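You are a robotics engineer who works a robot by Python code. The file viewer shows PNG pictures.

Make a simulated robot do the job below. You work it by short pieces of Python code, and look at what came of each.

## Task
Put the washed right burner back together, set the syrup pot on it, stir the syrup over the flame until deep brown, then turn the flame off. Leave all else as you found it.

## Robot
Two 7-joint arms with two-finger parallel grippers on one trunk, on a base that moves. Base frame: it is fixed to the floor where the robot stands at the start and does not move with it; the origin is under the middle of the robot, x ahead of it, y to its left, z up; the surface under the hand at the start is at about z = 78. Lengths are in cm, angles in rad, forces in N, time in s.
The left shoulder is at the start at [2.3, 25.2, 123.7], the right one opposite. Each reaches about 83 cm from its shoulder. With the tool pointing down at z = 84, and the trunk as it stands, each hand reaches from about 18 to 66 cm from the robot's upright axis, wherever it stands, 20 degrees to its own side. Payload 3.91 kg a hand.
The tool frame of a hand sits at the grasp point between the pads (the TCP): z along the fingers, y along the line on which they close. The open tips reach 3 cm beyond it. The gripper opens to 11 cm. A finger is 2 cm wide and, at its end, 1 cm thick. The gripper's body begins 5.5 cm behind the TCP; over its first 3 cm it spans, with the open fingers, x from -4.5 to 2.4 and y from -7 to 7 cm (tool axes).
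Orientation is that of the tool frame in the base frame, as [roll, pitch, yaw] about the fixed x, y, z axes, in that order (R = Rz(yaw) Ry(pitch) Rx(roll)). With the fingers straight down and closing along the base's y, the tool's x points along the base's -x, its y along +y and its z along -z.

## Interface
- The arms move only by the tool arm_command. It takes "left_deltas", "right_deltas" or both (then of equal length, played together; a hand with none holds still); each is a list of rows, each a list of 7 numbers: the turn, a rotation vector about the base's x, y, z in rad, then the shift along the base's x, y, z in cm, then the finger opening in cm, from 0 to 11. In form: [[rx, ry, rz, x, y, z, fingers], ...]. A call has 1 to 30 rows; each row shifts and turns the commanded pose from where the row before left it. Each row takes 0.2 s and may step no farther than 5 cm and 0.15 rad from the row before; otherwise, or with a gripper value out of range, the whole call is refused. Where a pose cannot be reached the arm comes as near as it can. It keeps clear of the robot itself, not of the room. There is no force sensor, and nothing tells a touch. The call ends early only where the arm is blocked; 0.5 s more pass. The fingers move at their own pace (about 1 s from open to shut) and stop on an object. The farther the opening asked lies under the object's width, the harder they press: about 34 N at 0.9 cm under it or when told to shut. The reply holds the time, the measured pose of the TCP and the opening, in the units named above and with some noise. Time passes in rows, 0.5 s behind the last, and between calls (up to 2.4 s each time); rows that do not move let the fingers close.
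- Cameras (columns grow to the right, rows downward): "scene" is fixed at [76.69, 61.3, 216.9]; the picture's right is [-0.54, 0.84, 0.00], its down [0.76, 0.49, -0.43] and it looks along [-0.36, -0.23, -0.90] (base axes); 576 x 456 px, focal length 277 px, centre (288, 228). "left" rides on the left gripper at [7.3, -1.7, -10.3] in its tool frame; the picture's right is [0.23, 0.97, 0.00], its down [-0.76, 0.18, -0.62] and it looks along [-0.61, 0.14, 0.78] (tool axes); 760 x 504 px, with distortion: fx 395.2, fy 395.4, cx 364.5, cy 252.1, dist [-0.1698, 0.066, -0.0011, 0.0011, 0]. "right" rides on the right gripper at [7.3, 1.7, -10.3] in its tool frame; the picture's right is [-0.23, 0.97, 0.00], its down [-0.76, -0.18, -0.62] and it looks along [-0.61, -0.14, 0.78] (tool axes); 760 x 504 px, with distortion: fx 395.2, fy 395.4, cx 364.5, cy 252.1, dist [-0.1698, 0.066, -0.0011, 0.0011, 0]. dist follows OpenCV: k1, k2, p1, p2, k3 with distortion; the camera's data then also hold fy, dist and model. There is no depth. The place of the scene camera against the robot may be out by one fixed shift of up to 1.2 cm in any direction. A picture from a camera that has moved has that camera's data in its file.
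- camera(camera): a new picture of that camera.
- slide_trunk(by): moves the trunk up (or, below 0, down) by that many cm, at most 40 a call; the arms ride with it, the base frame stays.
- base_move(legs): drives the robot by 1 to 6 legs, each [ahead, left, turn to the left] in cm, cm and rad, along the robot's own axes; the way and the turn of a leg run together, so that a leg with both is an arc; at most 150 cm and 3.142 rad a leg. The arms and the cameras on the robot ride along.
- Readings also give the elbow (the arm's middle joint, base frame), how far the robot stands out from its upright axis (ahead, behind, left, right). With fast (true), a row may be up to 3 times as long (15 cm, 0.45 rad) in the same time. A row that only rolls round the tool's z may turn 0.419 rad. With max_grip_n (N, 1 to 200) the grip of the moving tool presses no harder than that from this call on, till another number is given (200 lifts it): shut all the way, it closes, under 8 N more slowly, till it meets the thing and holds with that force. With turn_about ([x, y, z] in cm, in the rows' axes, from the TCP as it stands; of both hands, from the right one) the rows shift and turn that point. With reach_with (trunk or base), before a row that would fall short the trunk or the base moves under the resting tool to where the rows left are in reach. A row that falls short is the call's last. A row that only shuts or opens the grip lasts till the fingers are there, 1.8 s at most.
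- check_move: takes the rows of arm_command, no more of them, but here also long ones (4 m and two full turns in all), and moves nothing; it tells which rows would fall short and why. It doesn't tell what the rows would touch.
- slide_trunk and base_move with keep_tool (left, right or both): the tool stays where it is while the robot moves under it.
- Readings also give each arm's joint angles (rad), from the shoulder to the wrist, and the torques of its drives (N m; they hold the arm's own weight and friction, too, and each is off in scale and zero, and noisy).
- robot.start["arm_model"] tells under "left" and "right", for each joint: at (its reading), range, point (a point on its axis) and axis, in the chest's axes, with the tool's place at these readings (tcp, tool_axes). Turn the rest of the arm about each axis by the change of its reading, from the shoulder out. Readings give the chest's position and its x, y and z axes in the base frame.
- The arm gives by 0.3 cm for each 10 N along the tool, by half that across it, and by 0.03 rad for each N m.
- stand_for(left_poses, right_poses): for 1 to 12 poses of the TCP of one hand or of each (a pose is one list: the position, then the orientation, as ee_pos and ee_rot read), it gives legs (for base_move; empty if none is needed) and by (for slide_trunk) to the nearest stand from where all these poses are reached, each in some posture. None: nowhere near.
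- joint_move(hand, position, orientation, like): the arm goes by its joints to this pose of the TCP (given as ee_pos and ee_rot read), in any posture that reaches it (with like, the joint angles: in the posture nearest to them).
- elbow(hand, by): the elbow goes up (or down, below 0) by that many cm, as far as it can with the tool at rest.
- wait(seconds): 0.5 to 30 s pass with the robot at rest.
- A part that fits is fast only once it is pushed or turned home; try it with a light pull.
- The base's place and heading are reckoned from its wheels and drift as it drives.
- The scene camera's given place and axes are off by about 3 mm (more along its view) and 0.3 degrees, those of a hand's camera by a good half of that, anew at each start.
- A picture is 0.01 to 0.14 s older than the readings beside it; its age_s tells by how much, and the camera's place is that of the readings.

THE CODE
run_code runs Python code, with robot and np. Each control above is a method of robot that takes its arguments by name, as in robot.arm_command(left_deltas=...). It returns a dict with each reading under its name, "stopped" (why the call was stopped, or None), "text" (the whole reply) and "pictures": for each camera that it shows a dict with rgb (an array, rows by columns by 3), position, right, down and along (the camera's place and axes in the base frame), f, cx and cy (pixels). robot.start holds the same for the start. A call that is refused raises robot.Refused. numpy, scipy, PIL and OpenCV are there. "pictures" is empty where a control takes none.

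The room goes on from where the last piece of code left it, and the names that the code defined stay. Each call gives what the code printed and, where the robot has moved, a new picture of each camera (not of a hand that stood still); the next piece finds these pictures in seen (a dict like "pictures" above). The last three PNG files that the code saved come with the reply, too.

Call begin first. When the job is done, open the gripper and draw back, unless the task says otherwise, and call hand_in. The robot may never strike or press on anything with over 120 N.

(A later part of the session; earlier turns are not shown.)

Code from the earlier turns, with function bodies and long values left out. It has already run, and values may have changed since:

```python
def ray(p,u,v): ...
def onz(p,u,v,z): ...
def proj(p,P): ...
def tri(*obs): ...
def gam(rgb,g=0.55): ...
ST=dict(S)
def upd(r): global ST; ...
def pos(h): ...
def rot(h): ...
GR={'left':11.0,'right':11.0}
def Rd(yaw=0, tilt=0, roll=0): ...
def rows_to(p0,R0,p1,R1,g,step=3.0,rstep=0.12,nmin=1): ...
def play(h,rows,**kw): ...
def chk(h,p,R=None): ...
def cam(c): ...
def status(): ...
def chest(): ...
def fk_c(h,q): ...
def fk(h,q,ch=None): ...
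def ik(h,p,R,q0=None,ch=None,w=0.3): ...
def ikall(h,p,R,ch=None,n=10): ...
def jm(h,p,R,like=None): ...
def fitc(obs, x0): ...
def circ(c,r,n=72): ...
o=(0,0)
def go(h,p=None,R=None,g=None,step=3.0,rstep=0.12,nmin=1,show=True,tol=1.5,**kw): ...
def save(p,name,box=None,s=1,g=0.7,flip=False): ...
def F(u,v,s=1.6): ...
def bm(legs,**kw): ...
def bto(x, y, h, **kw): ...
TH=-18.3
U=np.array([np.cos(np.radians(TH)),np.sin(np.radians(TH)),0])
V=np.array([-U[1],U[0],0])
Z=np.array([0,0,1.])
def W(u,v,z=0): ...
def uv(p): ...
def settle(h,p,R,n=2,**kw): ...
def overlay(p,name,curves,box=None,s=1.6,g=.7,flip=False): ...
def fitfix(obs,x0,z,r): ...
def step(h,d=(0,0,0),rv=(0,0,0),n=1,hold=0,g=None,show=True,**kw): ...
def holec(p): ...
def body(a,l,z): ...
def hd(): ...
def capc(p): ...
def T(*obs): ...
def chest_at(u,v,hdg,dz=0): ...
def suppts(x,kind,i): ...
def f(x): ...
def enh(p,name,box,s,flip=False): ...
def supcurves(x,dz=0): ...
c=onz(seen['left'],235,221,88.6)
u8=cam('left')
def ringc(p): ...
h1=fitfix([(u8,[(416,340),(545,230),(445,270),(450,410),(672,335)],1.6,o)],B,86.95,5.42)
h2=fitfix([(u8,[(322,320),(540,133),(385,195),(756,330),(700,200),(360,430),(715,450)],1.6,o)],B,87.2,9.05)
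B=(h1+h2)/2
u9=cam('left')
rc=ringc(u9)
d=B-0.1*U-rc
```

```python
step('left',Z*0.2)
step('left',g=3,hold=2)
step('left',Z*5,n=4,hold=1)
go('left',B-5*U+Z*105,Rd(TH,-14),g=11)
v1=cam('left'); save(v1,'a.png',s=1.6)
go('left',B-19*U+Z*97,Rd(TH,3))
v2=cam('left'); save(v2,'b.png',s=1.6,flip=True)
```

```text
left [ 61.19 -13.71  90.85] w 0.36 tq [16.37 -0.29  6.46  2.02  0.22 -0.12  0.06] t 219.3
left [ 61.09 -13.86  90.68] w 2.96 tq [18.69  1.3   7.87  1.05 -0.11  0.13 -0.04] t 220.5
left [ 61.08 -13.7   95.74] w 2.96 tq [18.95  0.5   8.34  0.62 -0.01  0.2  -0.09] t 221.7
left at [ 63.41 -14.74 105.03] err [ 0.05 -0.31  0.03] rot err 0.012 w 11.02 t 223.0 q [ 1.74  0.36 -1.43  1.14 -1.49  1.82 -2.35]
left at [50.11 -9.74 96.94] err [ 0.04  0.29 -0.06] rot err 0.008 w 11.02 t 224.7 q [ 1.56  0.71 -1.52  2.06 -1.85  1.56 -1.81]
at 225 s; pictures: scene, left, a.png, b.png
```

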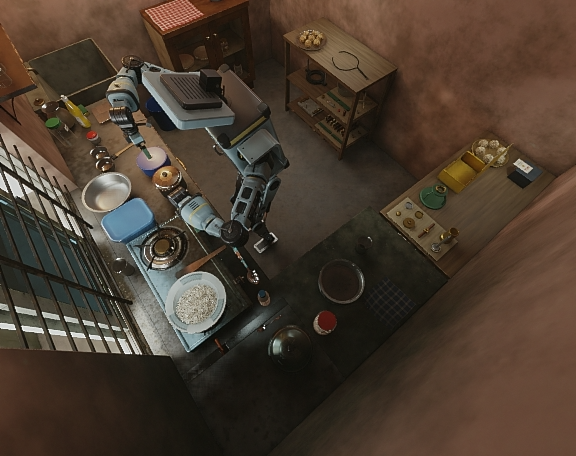

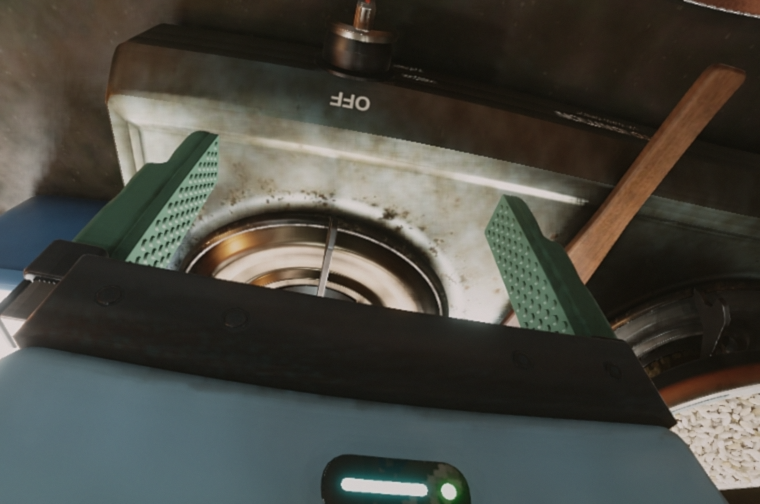

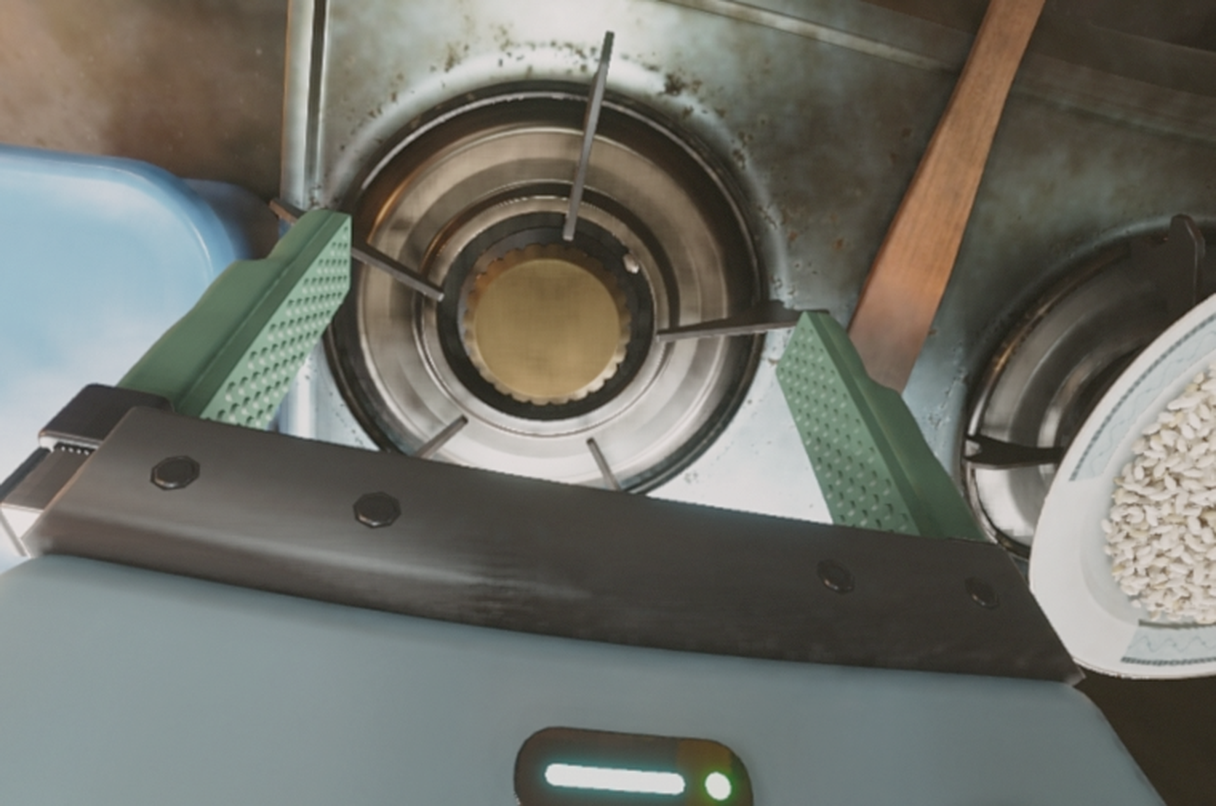

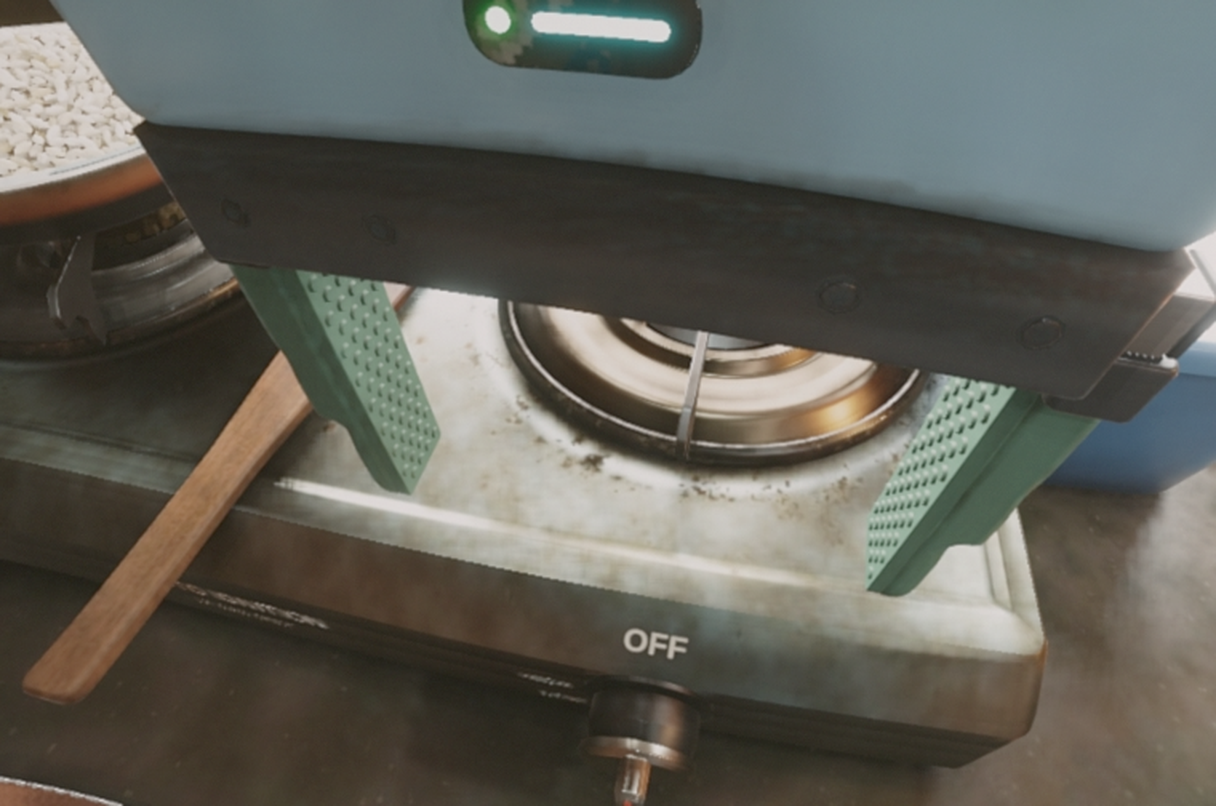

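```python
go('left',body(42,20,110),Rd(hd(),0))
go('right',body(42,-20,110),Rd(hd(),0))
p=W(7,17); bto(p[0],p[1],hd())
x,y,h=ST['robot x, y, heading']; bto(x,y,TH+90)
print(uv(ST['robot x, y, heading']))
```

```text
left at [ 53.24  -6.36 110.04] err [-0.12 -0.05  0.04] rot err 0.003 w 11.02 t 226.2 q [ 1.79  0.79 -1.36  1.99 -1.51  1.75 -1.94]
right at [ 40.78 -44.38 110.08] err [-0.26 -0.01  0.08] rot err 0.003 w 10.96 t 227.1 q [ 2.11  0.81 -1.75  2.    1.77 -1.52  1.17]
base [11.83, 13.42, -0.306] L [ 57.94  19.61 109.96] R [ 45.75 -18.46 110.08] t 230.1
base [12.17, 13.76, 1.184] L [  9.61  59.76 109.95] R [ 46.6   44.55 110.06] t 234.1
[ 7.23 16.89  1.18]
at 234 s; pictures: scene, right, left
```

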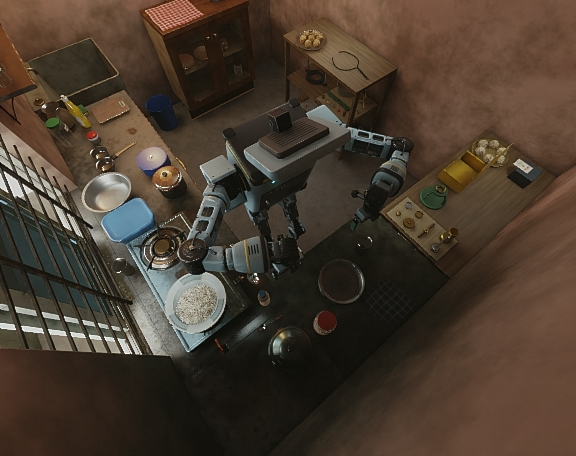

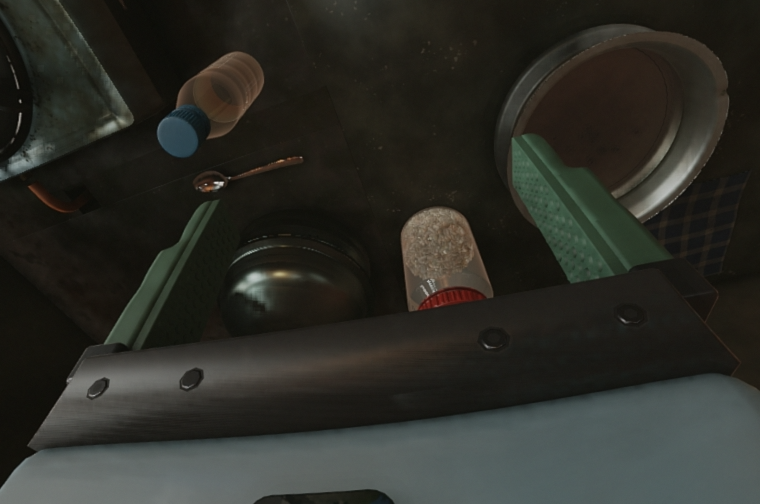

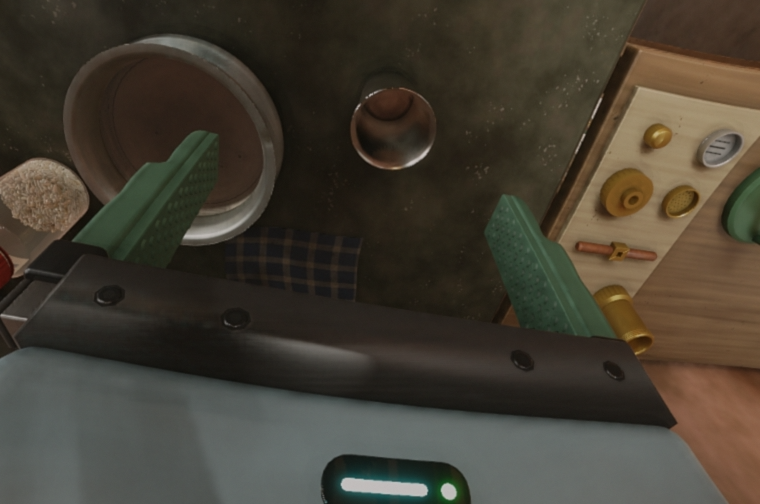

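```python
w1=seen['left']; w2=seen['right']
PC=onz(w1,165,142,84); print(PC); PC[2]=0
go('right',body(38,-28,110),Rd(hd(),0))
HY=TH+90
go('left',PC-4*V+Z*106,Rd(HY,-14)); w3=cam('left'); save(w3,'a.png',s=1.6,g=.55)
go('left',PC-23*V+Z*100,Rd(HY,10))
go('left',PC-22*V+Z*85,Rd(HY,22)); w4=cam('left'); save(w4,'b.png',s=1.6,g=.55,flip=True)
```

```text
[30.55 63.92 84.  ]
right at [ 52.42  38.45 110.04] err [-0.02  0.06  0.04] rot err 0.003 w 10.96 t 235.3 q [ 2.12  1.08 -1.74  2.14  1.74 -1.58  1.05]
left at [ 29.24  60.12 106.14] err [-0.06  0.    0.14] rot err 0.001 w 11.02 t 237.2 q [ 1.75  0.13 -1.42  1.18 -1.46  1.79 -2.  ]
left at [23.23 41.97 99.87] err [-0.1  -0.11 -0.13] rot err 0.004 w 11.02 t 239.0 q [ 1.69  0.23 -1.62  2.17 -1.88  1.65 -1.14]
left at [23.86 43.05 85.13] err [0.21 0.02 0.13] rot err 0.005 w 11.02 t 240.5 q [ 1.49  0.17 -1.97  2.02 -2.41  1.51 -1.05]
at 240 s; pictures: scene, right, left, a.png, b.png
```

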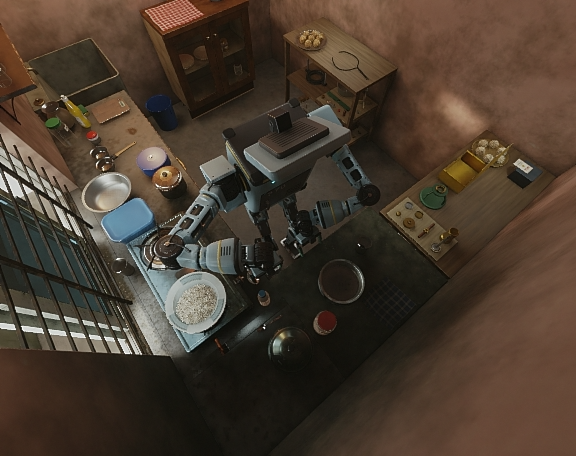

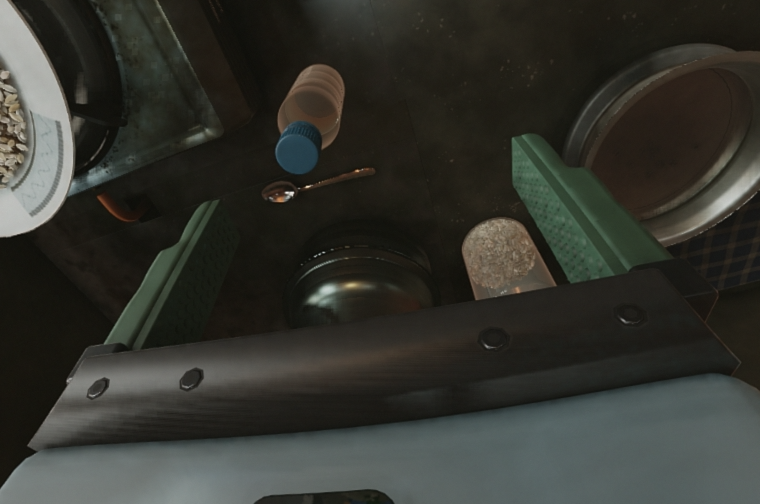

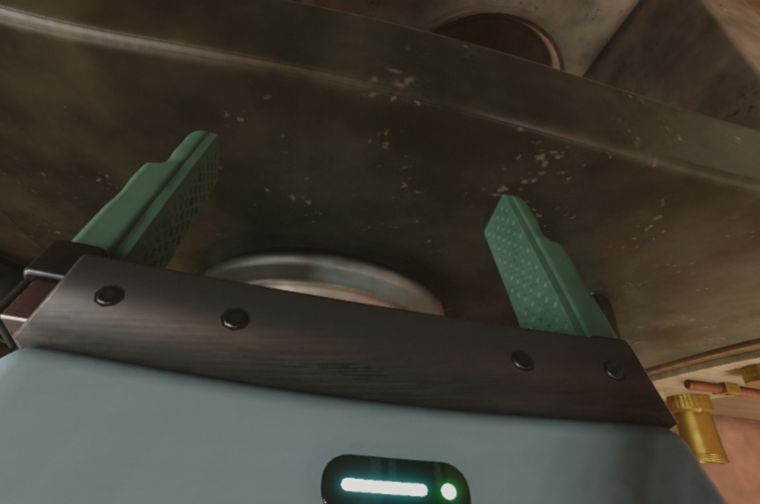

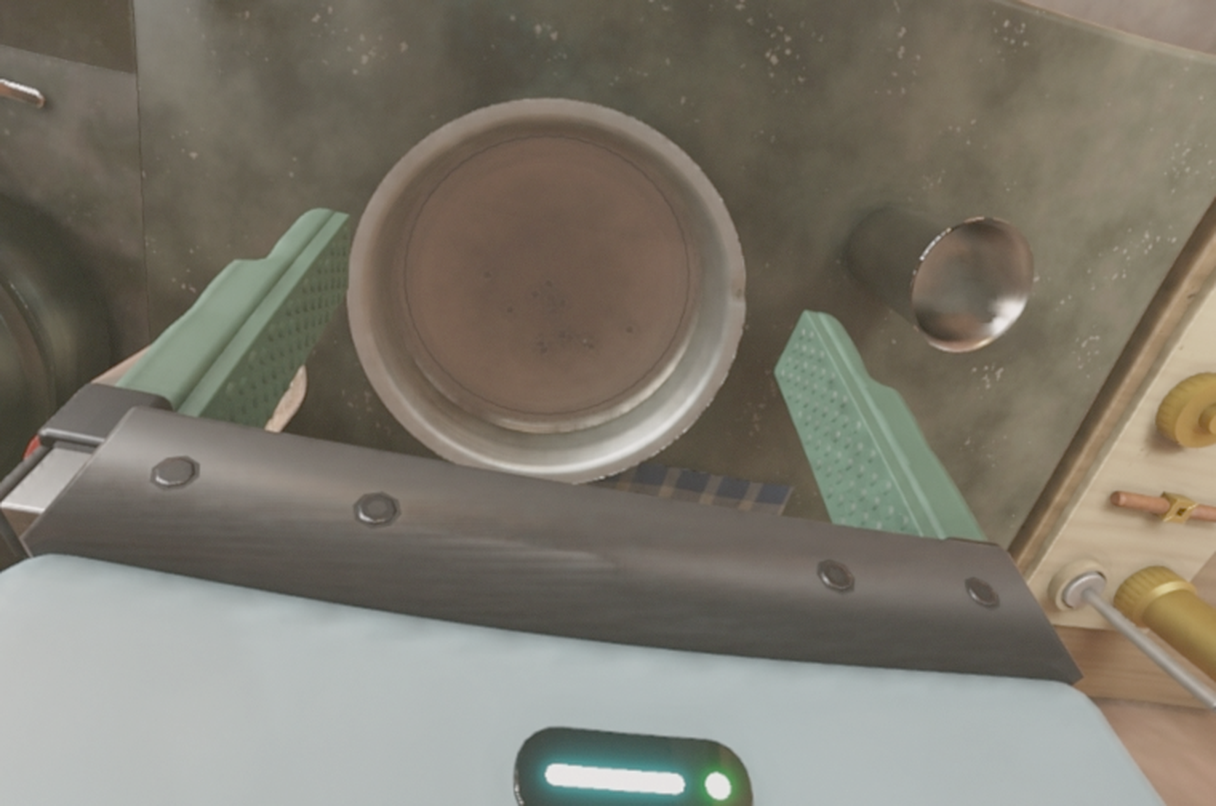

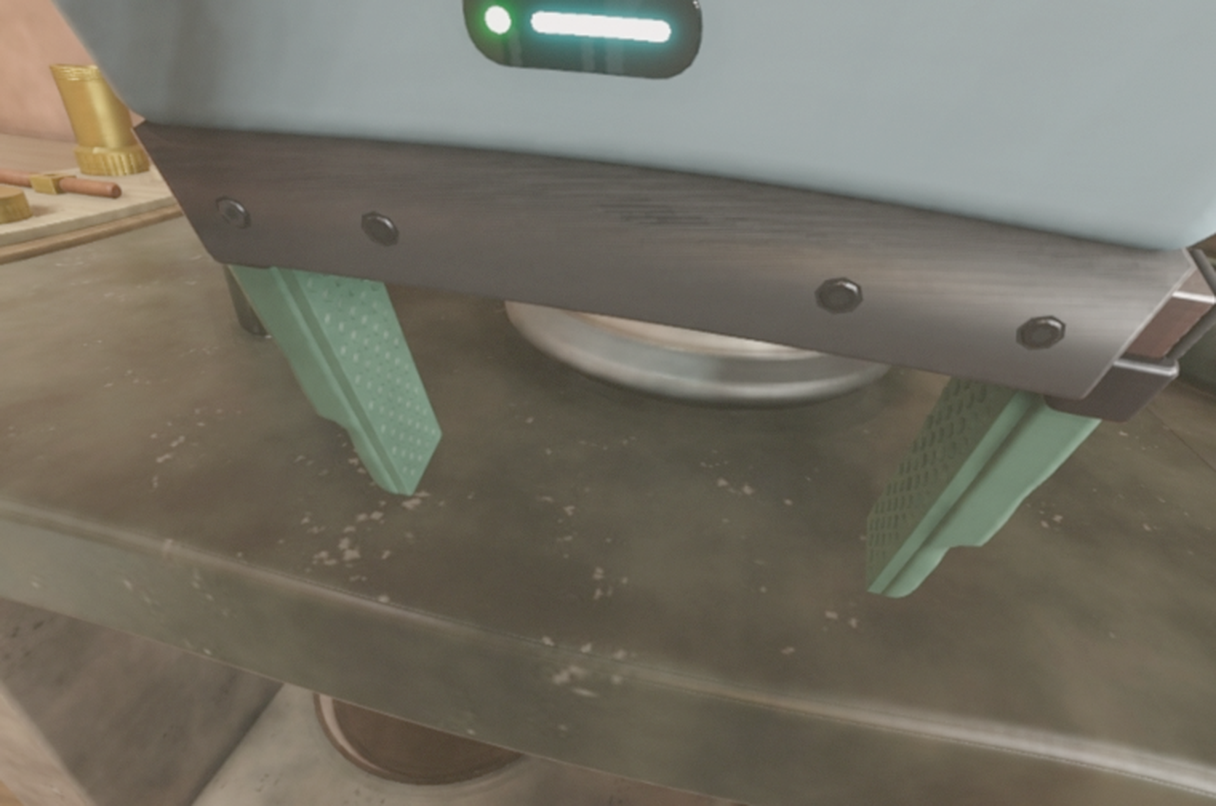

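```python
go('left',PC-19*V+Z*87,Rd(HY,0)); w5=cam('left'); save(w5,'a.png',s=1.6,g=.55,flip=True)
go('left',PC-24*V-10*U+Z*88,Rd(HY,-15)); w6=cam('left'); save(w6,'b.png',s=1.6,g=.5,flip=True)
save(w2,'c.png',(480,10,760,240),4.3,.5,True)
```

```text
left at [24.53 45.85 86.87] err [-0.06 -0.03 -0.13] rot err 0.004 w 11.02 t 241.7 q [ 1.52  0.25 -1.8   1.83 -1.93  1.36 -1.43]
left at [13.66 44.12 88.07] err [ 0.14 -0.15  0.07] rot err 0.008 w 11.02 t 243.0 q [ 1.51  0.56 -1.78  2.05 -1.72  1.37 -1.57]
at 243 s; pictures: scene, left, a.png, b.png, c.png
```

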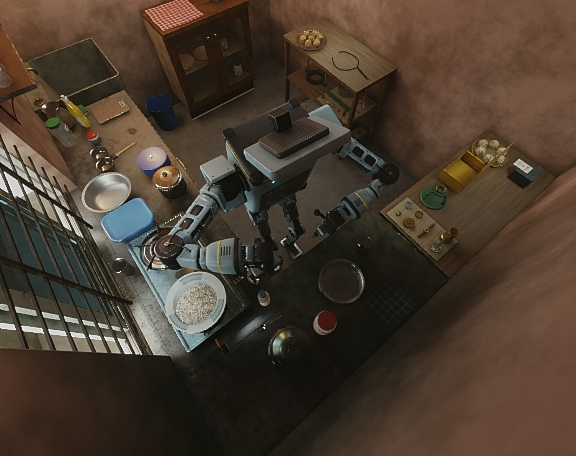

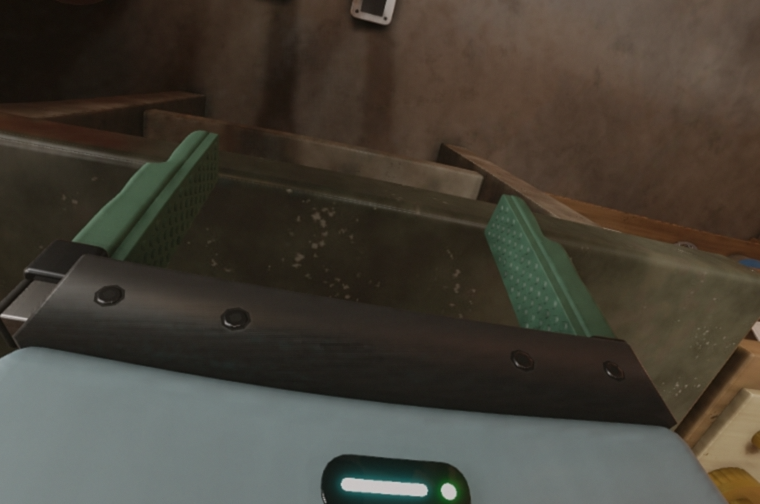

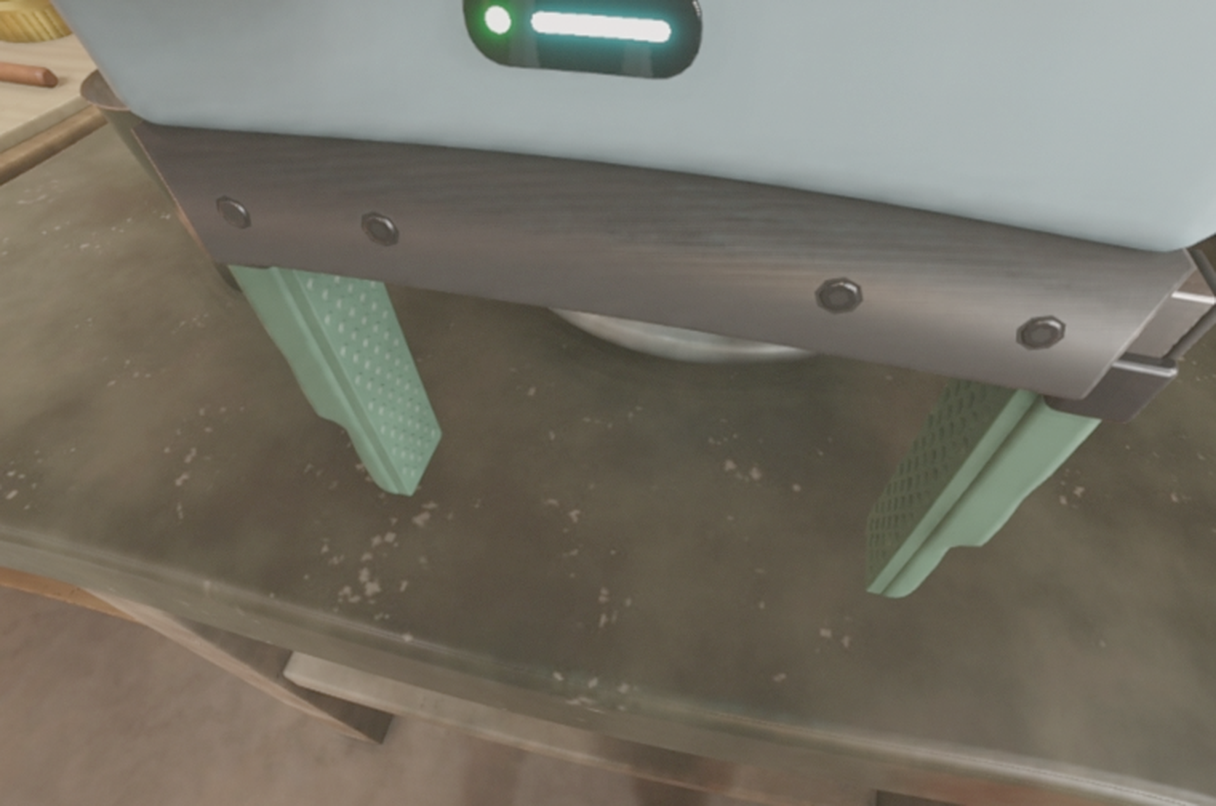

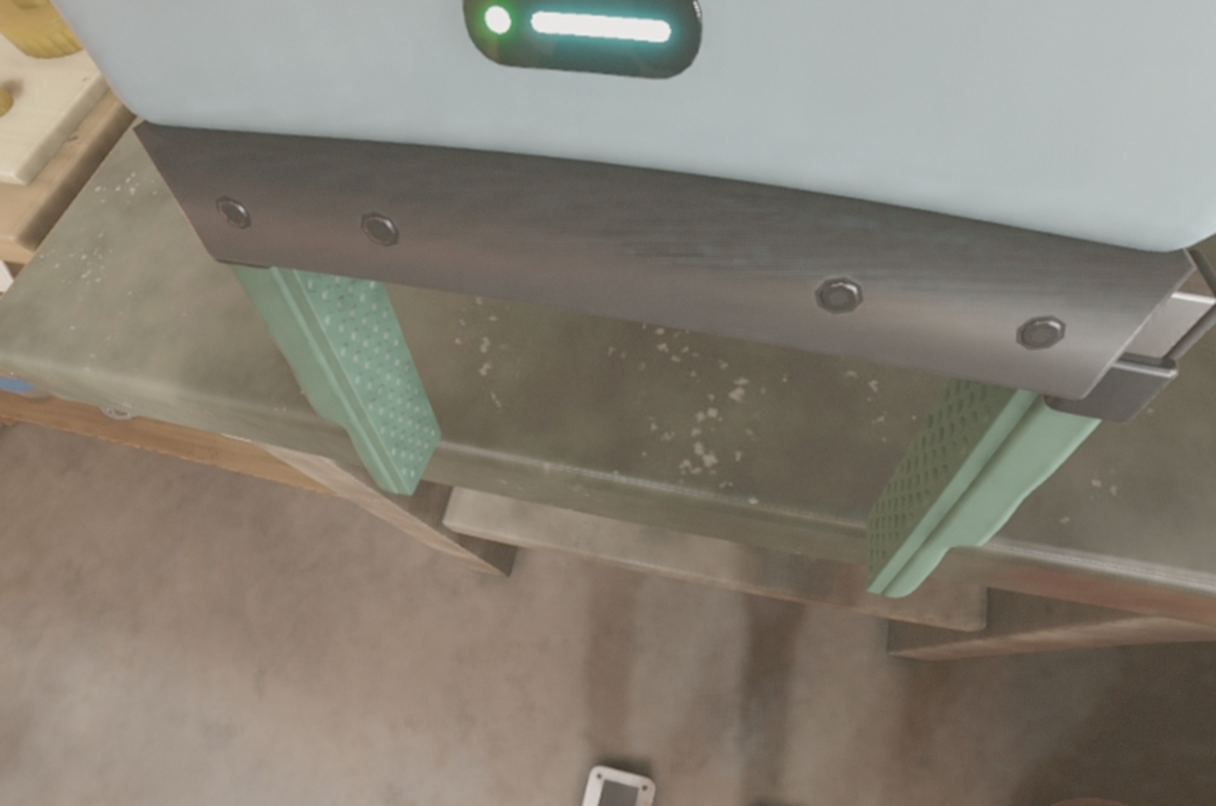

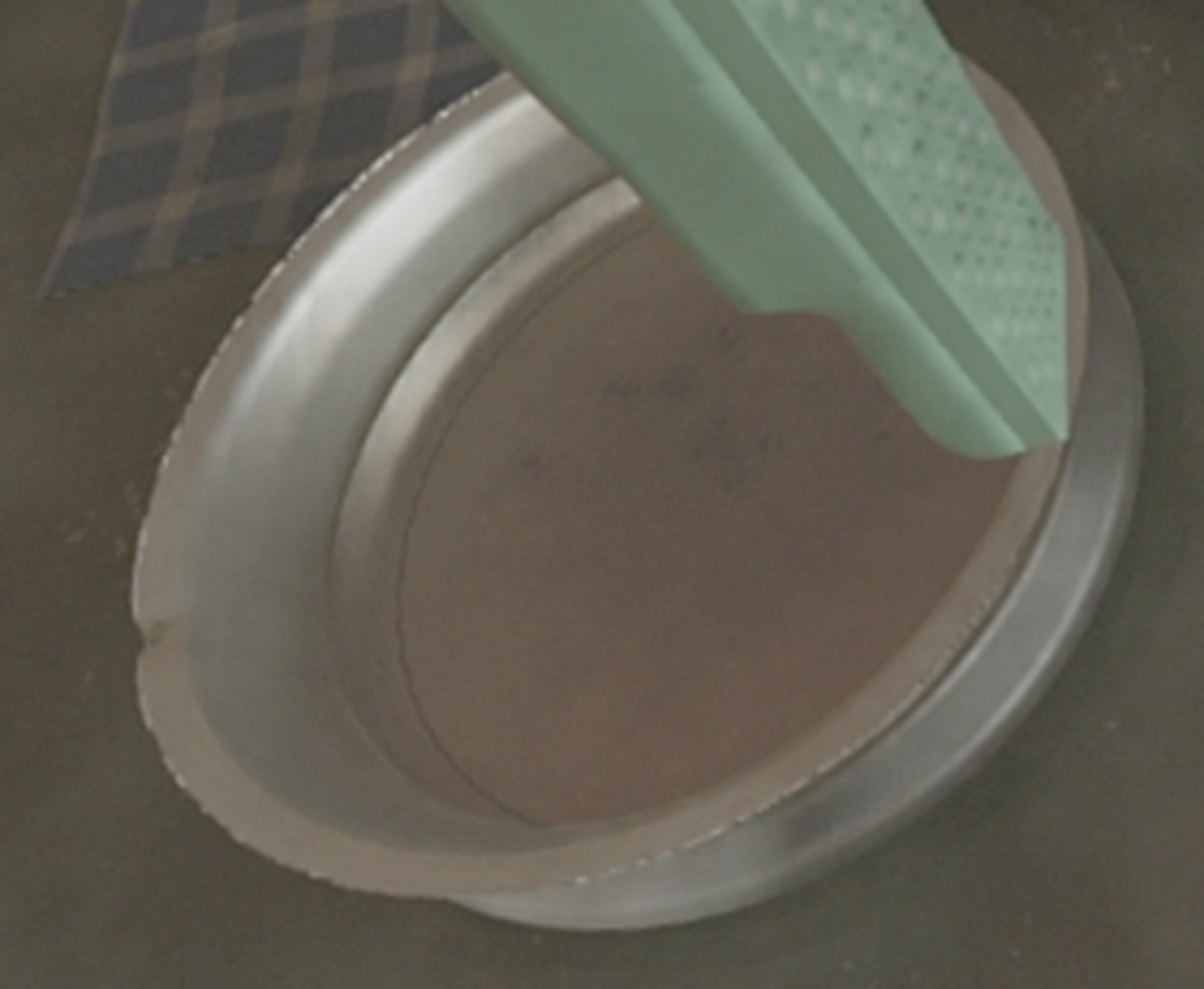

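```python
def Fl(u,v,box,s): # flipped crop -> original px
    return (box[2]-(u+.5)/s-.5, box[3]-(v+.5)/s-.5)
bx=(480,10,760,240)
rim=fitc([(w3,[(348,290),(548,98),(746,290),(560,481),(405,155),(690,155),(410,430),(690,430)],1.6,o),(w2,[Fl(u,v,bx,4.3) for u,v in[(133,590),(255,290),(500,72),(200,810),(420,896),(800,790),(1000,590),(1085,300)]],1,o),(w1,[(64,112),(110,48),(195,246),(262,205)],1,o)],[31,64,84,11])
line=fitc([(w3,[(404,275),(547,136),(690,275),(550,414),(445,176),(650,176),(448,375),(650,376)],1.6,o),(w2,[Fl(u,v,bx,4.3) for u,v in[(398,600),(450,410),(560,280),(640,230),(440,740),(520,815)]],1,o)],[31,64,79,9])
crease=fitc([(w3,[(550,433),(640,410),(470,415)],1.6,o),(w2,[Fl(u,v,bx,4.3) for u,v in[(330,560),(380,400),(480,270),(610,178)]],1,o)],[31,64,80,10])
rimin=fitc([(w3,[(365,290),(548,115),(728,290),(555,463)],1.6,o),(w2,[Fl(u,v,bx,4.3) for u,v in[(183,590),(270,330),(500,98),(250,770),(480,853),(800,755),(990,520)]],1,o)],[31,64,84,10])
print('spot',tri((w3,629/1.6,329/1.6),(w2,*Fl(527,462,bx,4.3))))
go('left',W(5,40,88),Rd(HY,0))
go('left',W(10,40,74),Rd(HY,10)); w7=cam('left'); save(w7,'a.png',s=1.6,g=.5,flip=True)
```

```text
circle [30.48 65.12 85.03 10.91] rms 0.260
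circle [30.56 64.82 79.86  8.78] rms 0.205
circle [30.35 65.49 81.8   8.66] rms 0.135
circle [30.68 64.49 85.76  9.74] rms 0.298
spot (array([25.82, 68.22, 79.89]), [0.24, 0.24])
left at [17.24 36.57 88.05] err [-0.07  0.16  0.05] rot err 0.006 w 11.02 t 244.1 q [ 1.47  0.32 -1.86  2.23 -2.08  1.47 -1.09]
left at [21.83 34.62 73.9 ] err [-0.22 -0.22 -0.1 ] rot err 0.009 w 11.02 t 245.5 q [ 1.23  0.1  -2.07  1.82 -2.46  1.35 -1.05]
at 245 s; pictures: scene, left, a.png
```

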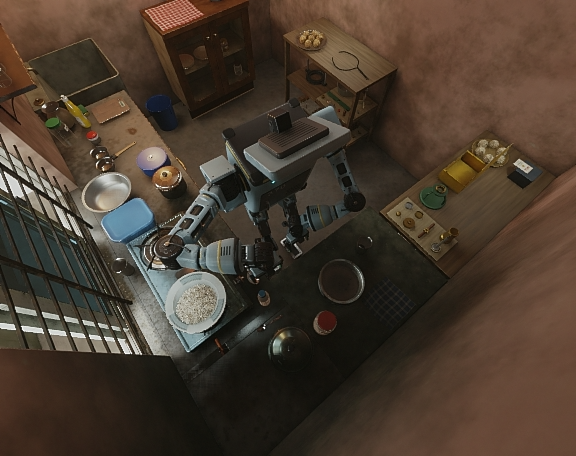

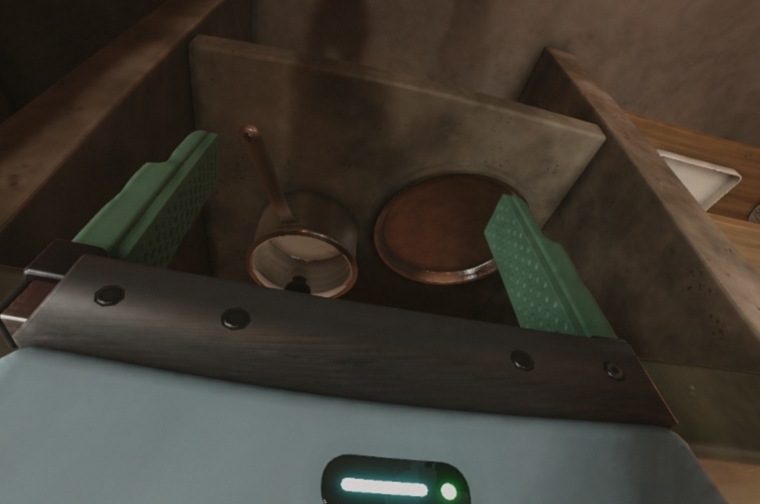

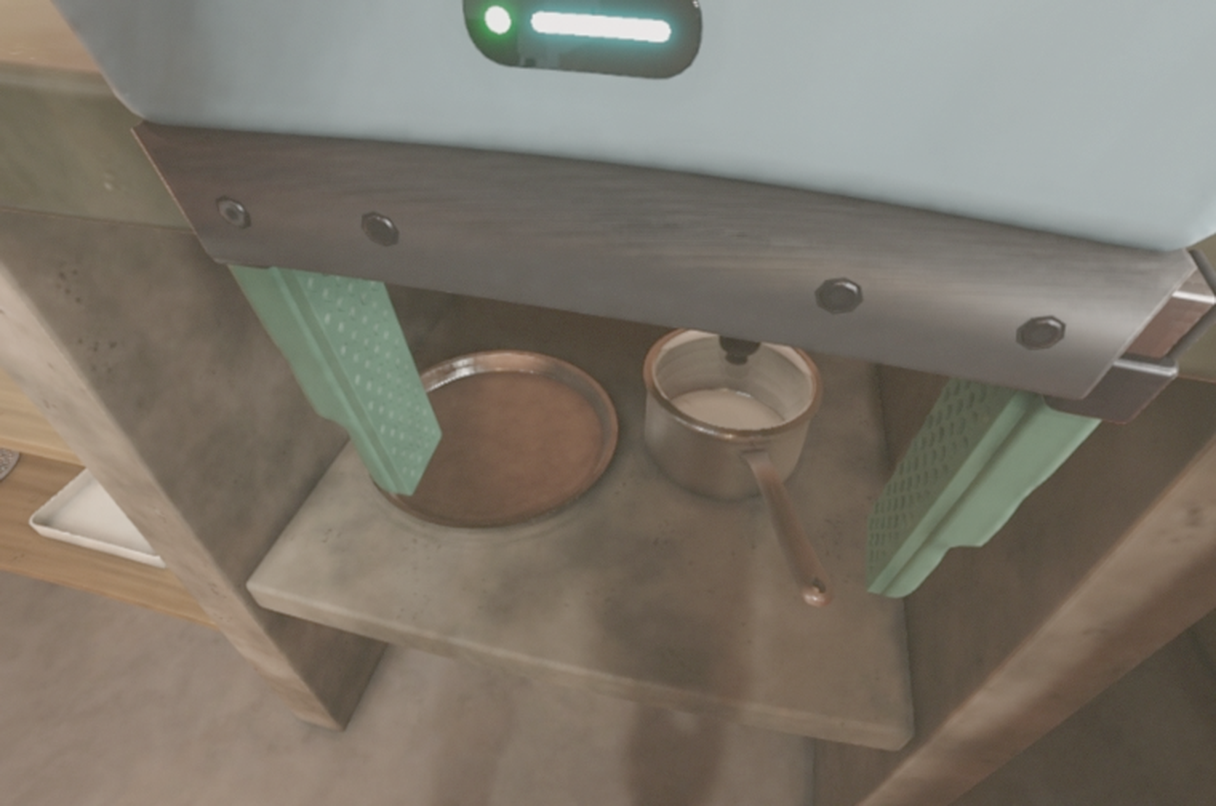

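```python
go('left',W(8,40,88),Rd(HY,0))
go('left',PC-17*V+Z*99,Rd(HY,12)); w8=cam('left'); save(w8,'a.png',s=1.6,g=.55)
go('left',PC-10*V+Z*97,Rd(HY,12)); w9=cam('left'); save(w9,'b.png',s=1.6,g=.55)
go('left',PC-1*V+Z*97,Rd(HY,-16)); w10=cam('left'); save(w10,'c.png',s=1.6,g=.55)
```

```text
left at [20.06 35.6  88.16] err [-0.1   0.13  0.16] rot err 0.002 w 11.02 t 246.9 q [ 1.45  0.23 -1.83  2.15 -2.05  1.49 -1.09]
left at [25.6  47.82 98.87] err [ 0.38  0.04 -0.13] rot err 0.003 w 11.02 t 248.4 q [ 1.71  0.26 -1.65  2.   -1.91  1.57 -1.32]
left at [27.06 54.5  97.08] err [-0.35  0.08  0.08] rot err 0.003 w 11.02 t 249.5 q [ 1.69  0.28 -1.66  1.79 -1.92  1.48 -1.54]
left at [30.58 62.97 97.05] err [0.34 0.   0.05] rot err 0.005 w 11.02 t 251.0 q [ 1.66  0.02 -1.54  0.88 -1.49  1.66 -2.22]
at 251 s; pictures: scene, left, a.png, b.png, c.png
```

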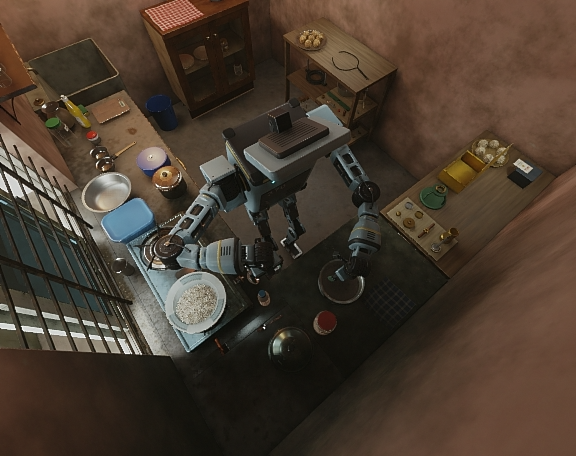

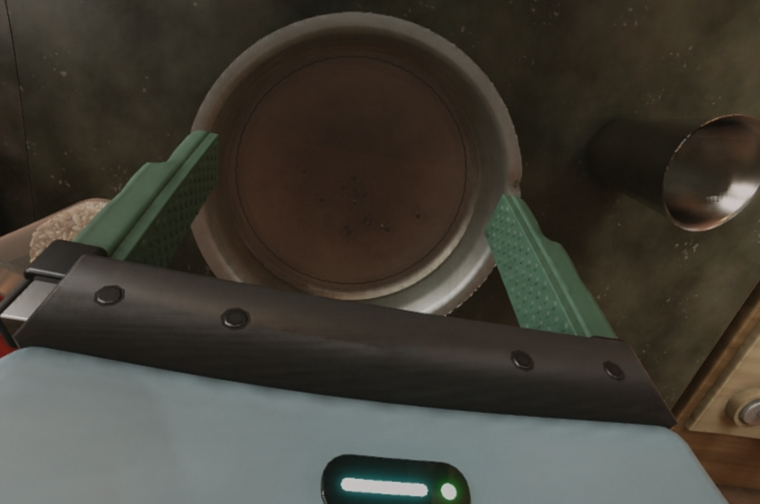

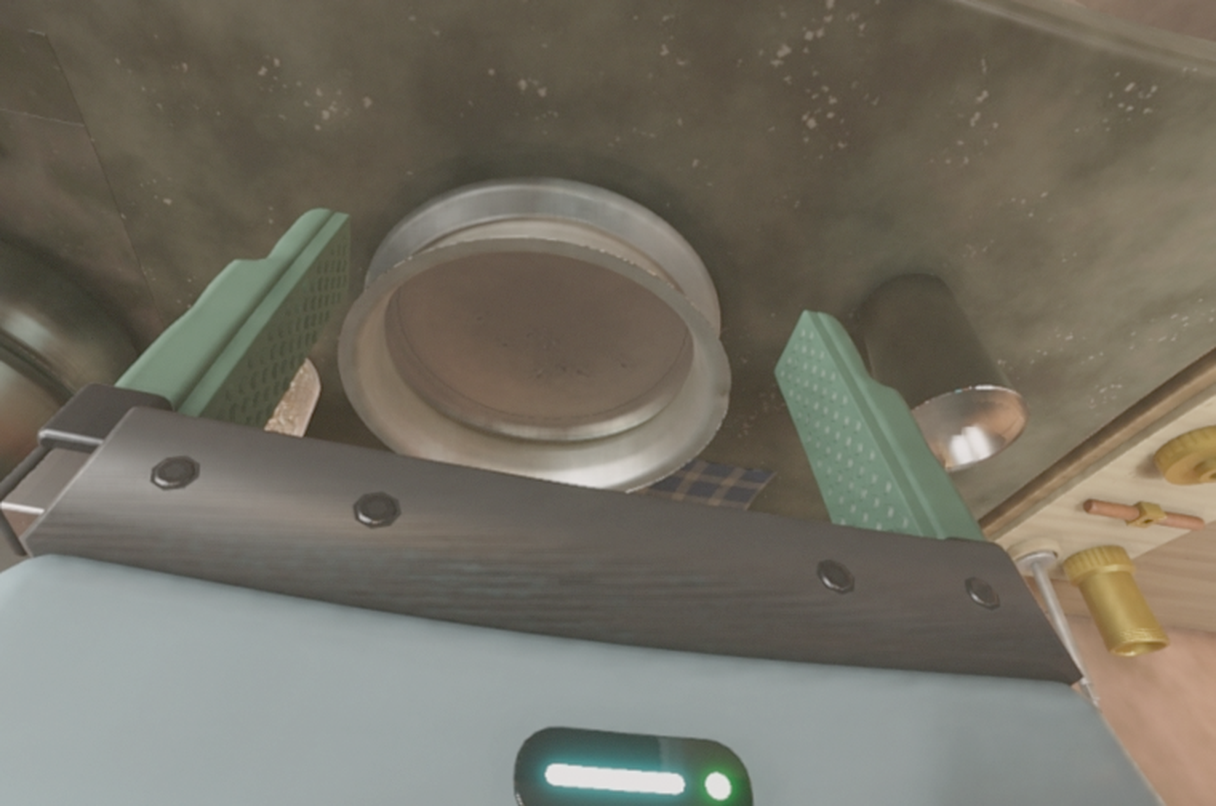

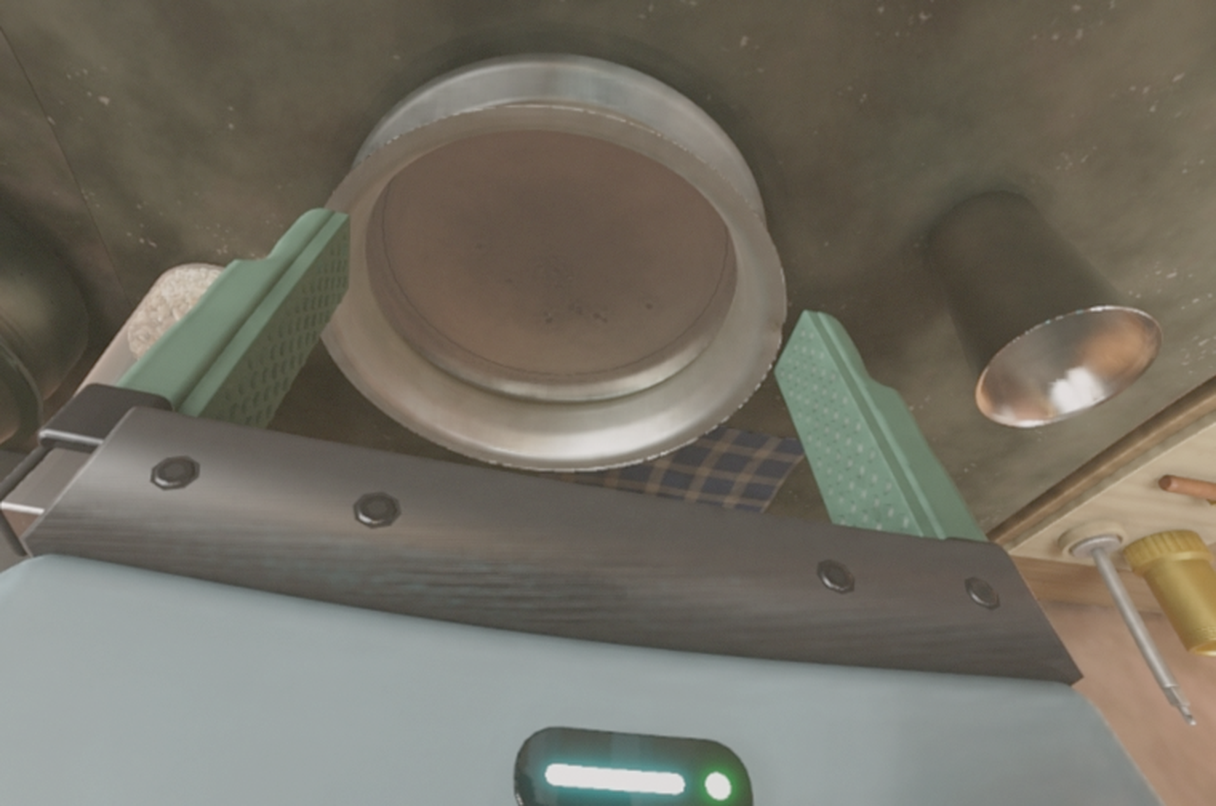

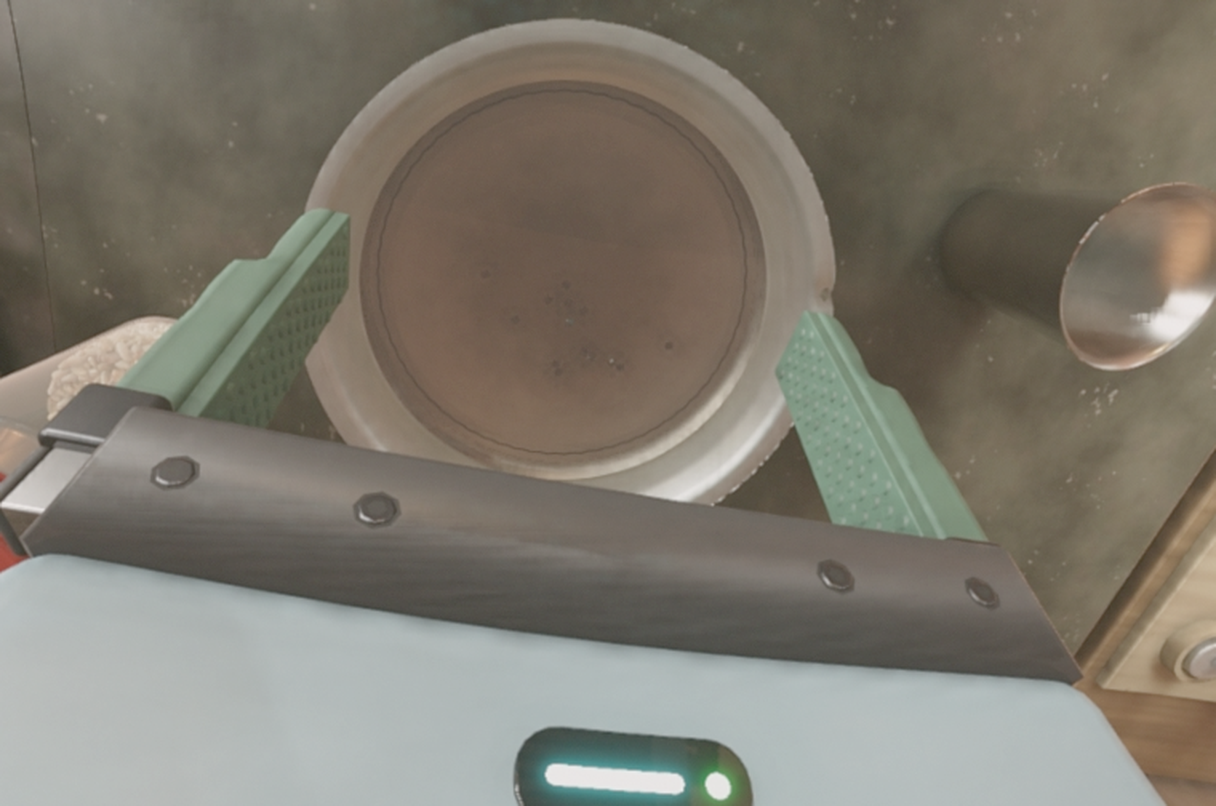

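```python
rim=fitc([(w3,[(348,290),(548,98),(746,290),(560,481)],1.6,o),(w8,[(338,350),(520,237),(731,380),(400,263),(640,270),(630,490),(385,445)],1.6,o),(w9,[(530,104),(786,295),(570,470),(400,136),(680,147),(400,422),(710,430)],1.6,o),(w10,[(570,19),(834,270),(305,215),(345,442),(715,502),(400,75),(740,80)],1.6,o)],[31,64,84,11])
rimin=fitc([(w8,[(353,350),(520,252),(714,380),(600,478)],1.6,o),(w9,[(530,130),(765,295),(570,452)],1.6,o),(w10,[(570,42),(812,260),(365,435),(690,490)],1.6,o)],[31,64,84,10])
neck=fitc([(w8,[(385,320),(540,440),(693,350),(450,417),(630,425)],1.6,o),(w9,[(367,240),(560,403),(737,275),(440,367),(670,376)],1.6,o),(w10,[(360,280),(565,80),(767,270),(560,477)],1.6,o)],[31,64,82,9])
line=fitc([(w3,[(404,275),(547,136),(690,275),(550,414)],1.6,o),(w9,[(383,225),(560,375),(728,250)],1.6,o),(w10,[(378,270),(565,90),(747,270),(565,454)],1.6,o),(w8,[(398,305),(540,416)],1.6,o)],[31,64,79,9])
print('bubble',T((w3,629,329,1.6),(w9,648,306,1.6),(w10,669,346,1.6),(w8,627,367,1.6)))
belly=fitc([(w8,[(530,178),(420,205),(650,207),(715,290),(370,265)],1.6,o),(w9,[(545,53),(420,90),(680,90),(760,200)],1.6,o),(w4,[F(740,407),F(560,358),F(880,378)],1,o)],[31,64,79,10])
```

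```text
circle [30.51 64.95 85.03 10.77] rms 0.111
circle [30.6  65.04 84.36  9.94] rms 0.246
circle [30.58 65.15 81.01  9.23] rms 0.107
circle [30.49 65.03 79.06  8.96] rms 0.092
bubble (array([25.6 , 68.38, 79.49]), array([ 2.8, 73. , 79.5]), [0.16, 0.14, 0.17, 0.17])
circle [30.71 65.55 79.04 10.97] rms 0.127
at 251 s; pictures: none, as the robot has not moved
```

```python
PC=np.array([30.53,65.0,0]); GY=HY-20
ey=np.array([-np.sin(np.radians(GY)),np.cos(np.radians(GY)),0])
go('left',PC+10.25*ey+Z*100,Rd(GY,0),g=5)
go('right',PC-10.25*ey+Z*106,Rd(GY,0),g=5)
def go2(pl,pr,Rl=None,Rr=None,step=2.0,rstep=0.08,hold=0,**kw):
    Rl=rot('left') if Rl is None else Rl; Rr=rot('right') if Rr is None else Rr
    n=max(len(rows_to(pos('left'),rot('left'),pl,Rl,0,step,rstep)),len(rows_to(pos('right'),rot('right'),pr,Rr,0,step,rstep)))
    a=rows_to(pos('left'),rot('left'),pl,Rl,GR['left'],step,rstep,n)+[[0]*6+[GR['left']]]*hold; b=rows_to(pos('right'),rot('right'),pr,Rr,GR['right'],step,rstep,n)+[[0]*6+[GR['right']]]*hold
    return play2(a,b,**kw)
def play2(a,b,show=True,**kw):
    for i in range(0,len(a),30):
        r=upd(robot.arm_command(left_deltas=[[float(x) for x in q] for q in a[i:i+30]],right_deltas=[[float(x) for x in q] for q in b[i:i+30]],**kw))
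        if r.get('stopped') or 'out of reach' in r['text']: raise RuntimeError(r['text'][:500])
    if show:
        for h in('left','right'): print(h,pos(h),'w',ST[h+'_gripper_width'],'tq',np.array(ST[h+'_joint torques']),'t',ST['t'])
    return r
go2(PC+10.25*ey+Z*90,PC-10.25*ey+Z*90,Rd(GY,0),Rd(GY,0),hold=1)
x1=cam('left'); x2=cam('right')
overlay(x1,'a.png',[circ(PC+Z*85.03,10.77)],g=.55); overlay(x2,'b.png',[circ(PC+Z*85.03,10.77)],g=.55)
```

```text
left at [22.3  71.24 99.85] err [-0.19 -0.11 -0.15] rot err 0.005 w 5.03 t 252.5 q [ 1.73  0.34 -1.56  1.19 -1.64  1.52 -2.57]
right at [ 38.32  58.53 106.1 ] err [-0.25 -0.12  0.1 ] rot err 0.003 w 4.98 t 254.7 q [ 1.98  0.33 -1.76  1.44  1.74 -1.46  1.37]
left [22.44 71.44 89.91] w 5.03 tq [20.26  0.41  7.01  0.19  0.    0.19 -0.05] t 257.2
right [38.67 58.72 89.7 ] w 4.98 tq [19.74 -0.34  7.44  0.49  0.02 -0.03  0.12] t 257.2
at 257 s; pictures: scene, right, left, a.png, b.png
```

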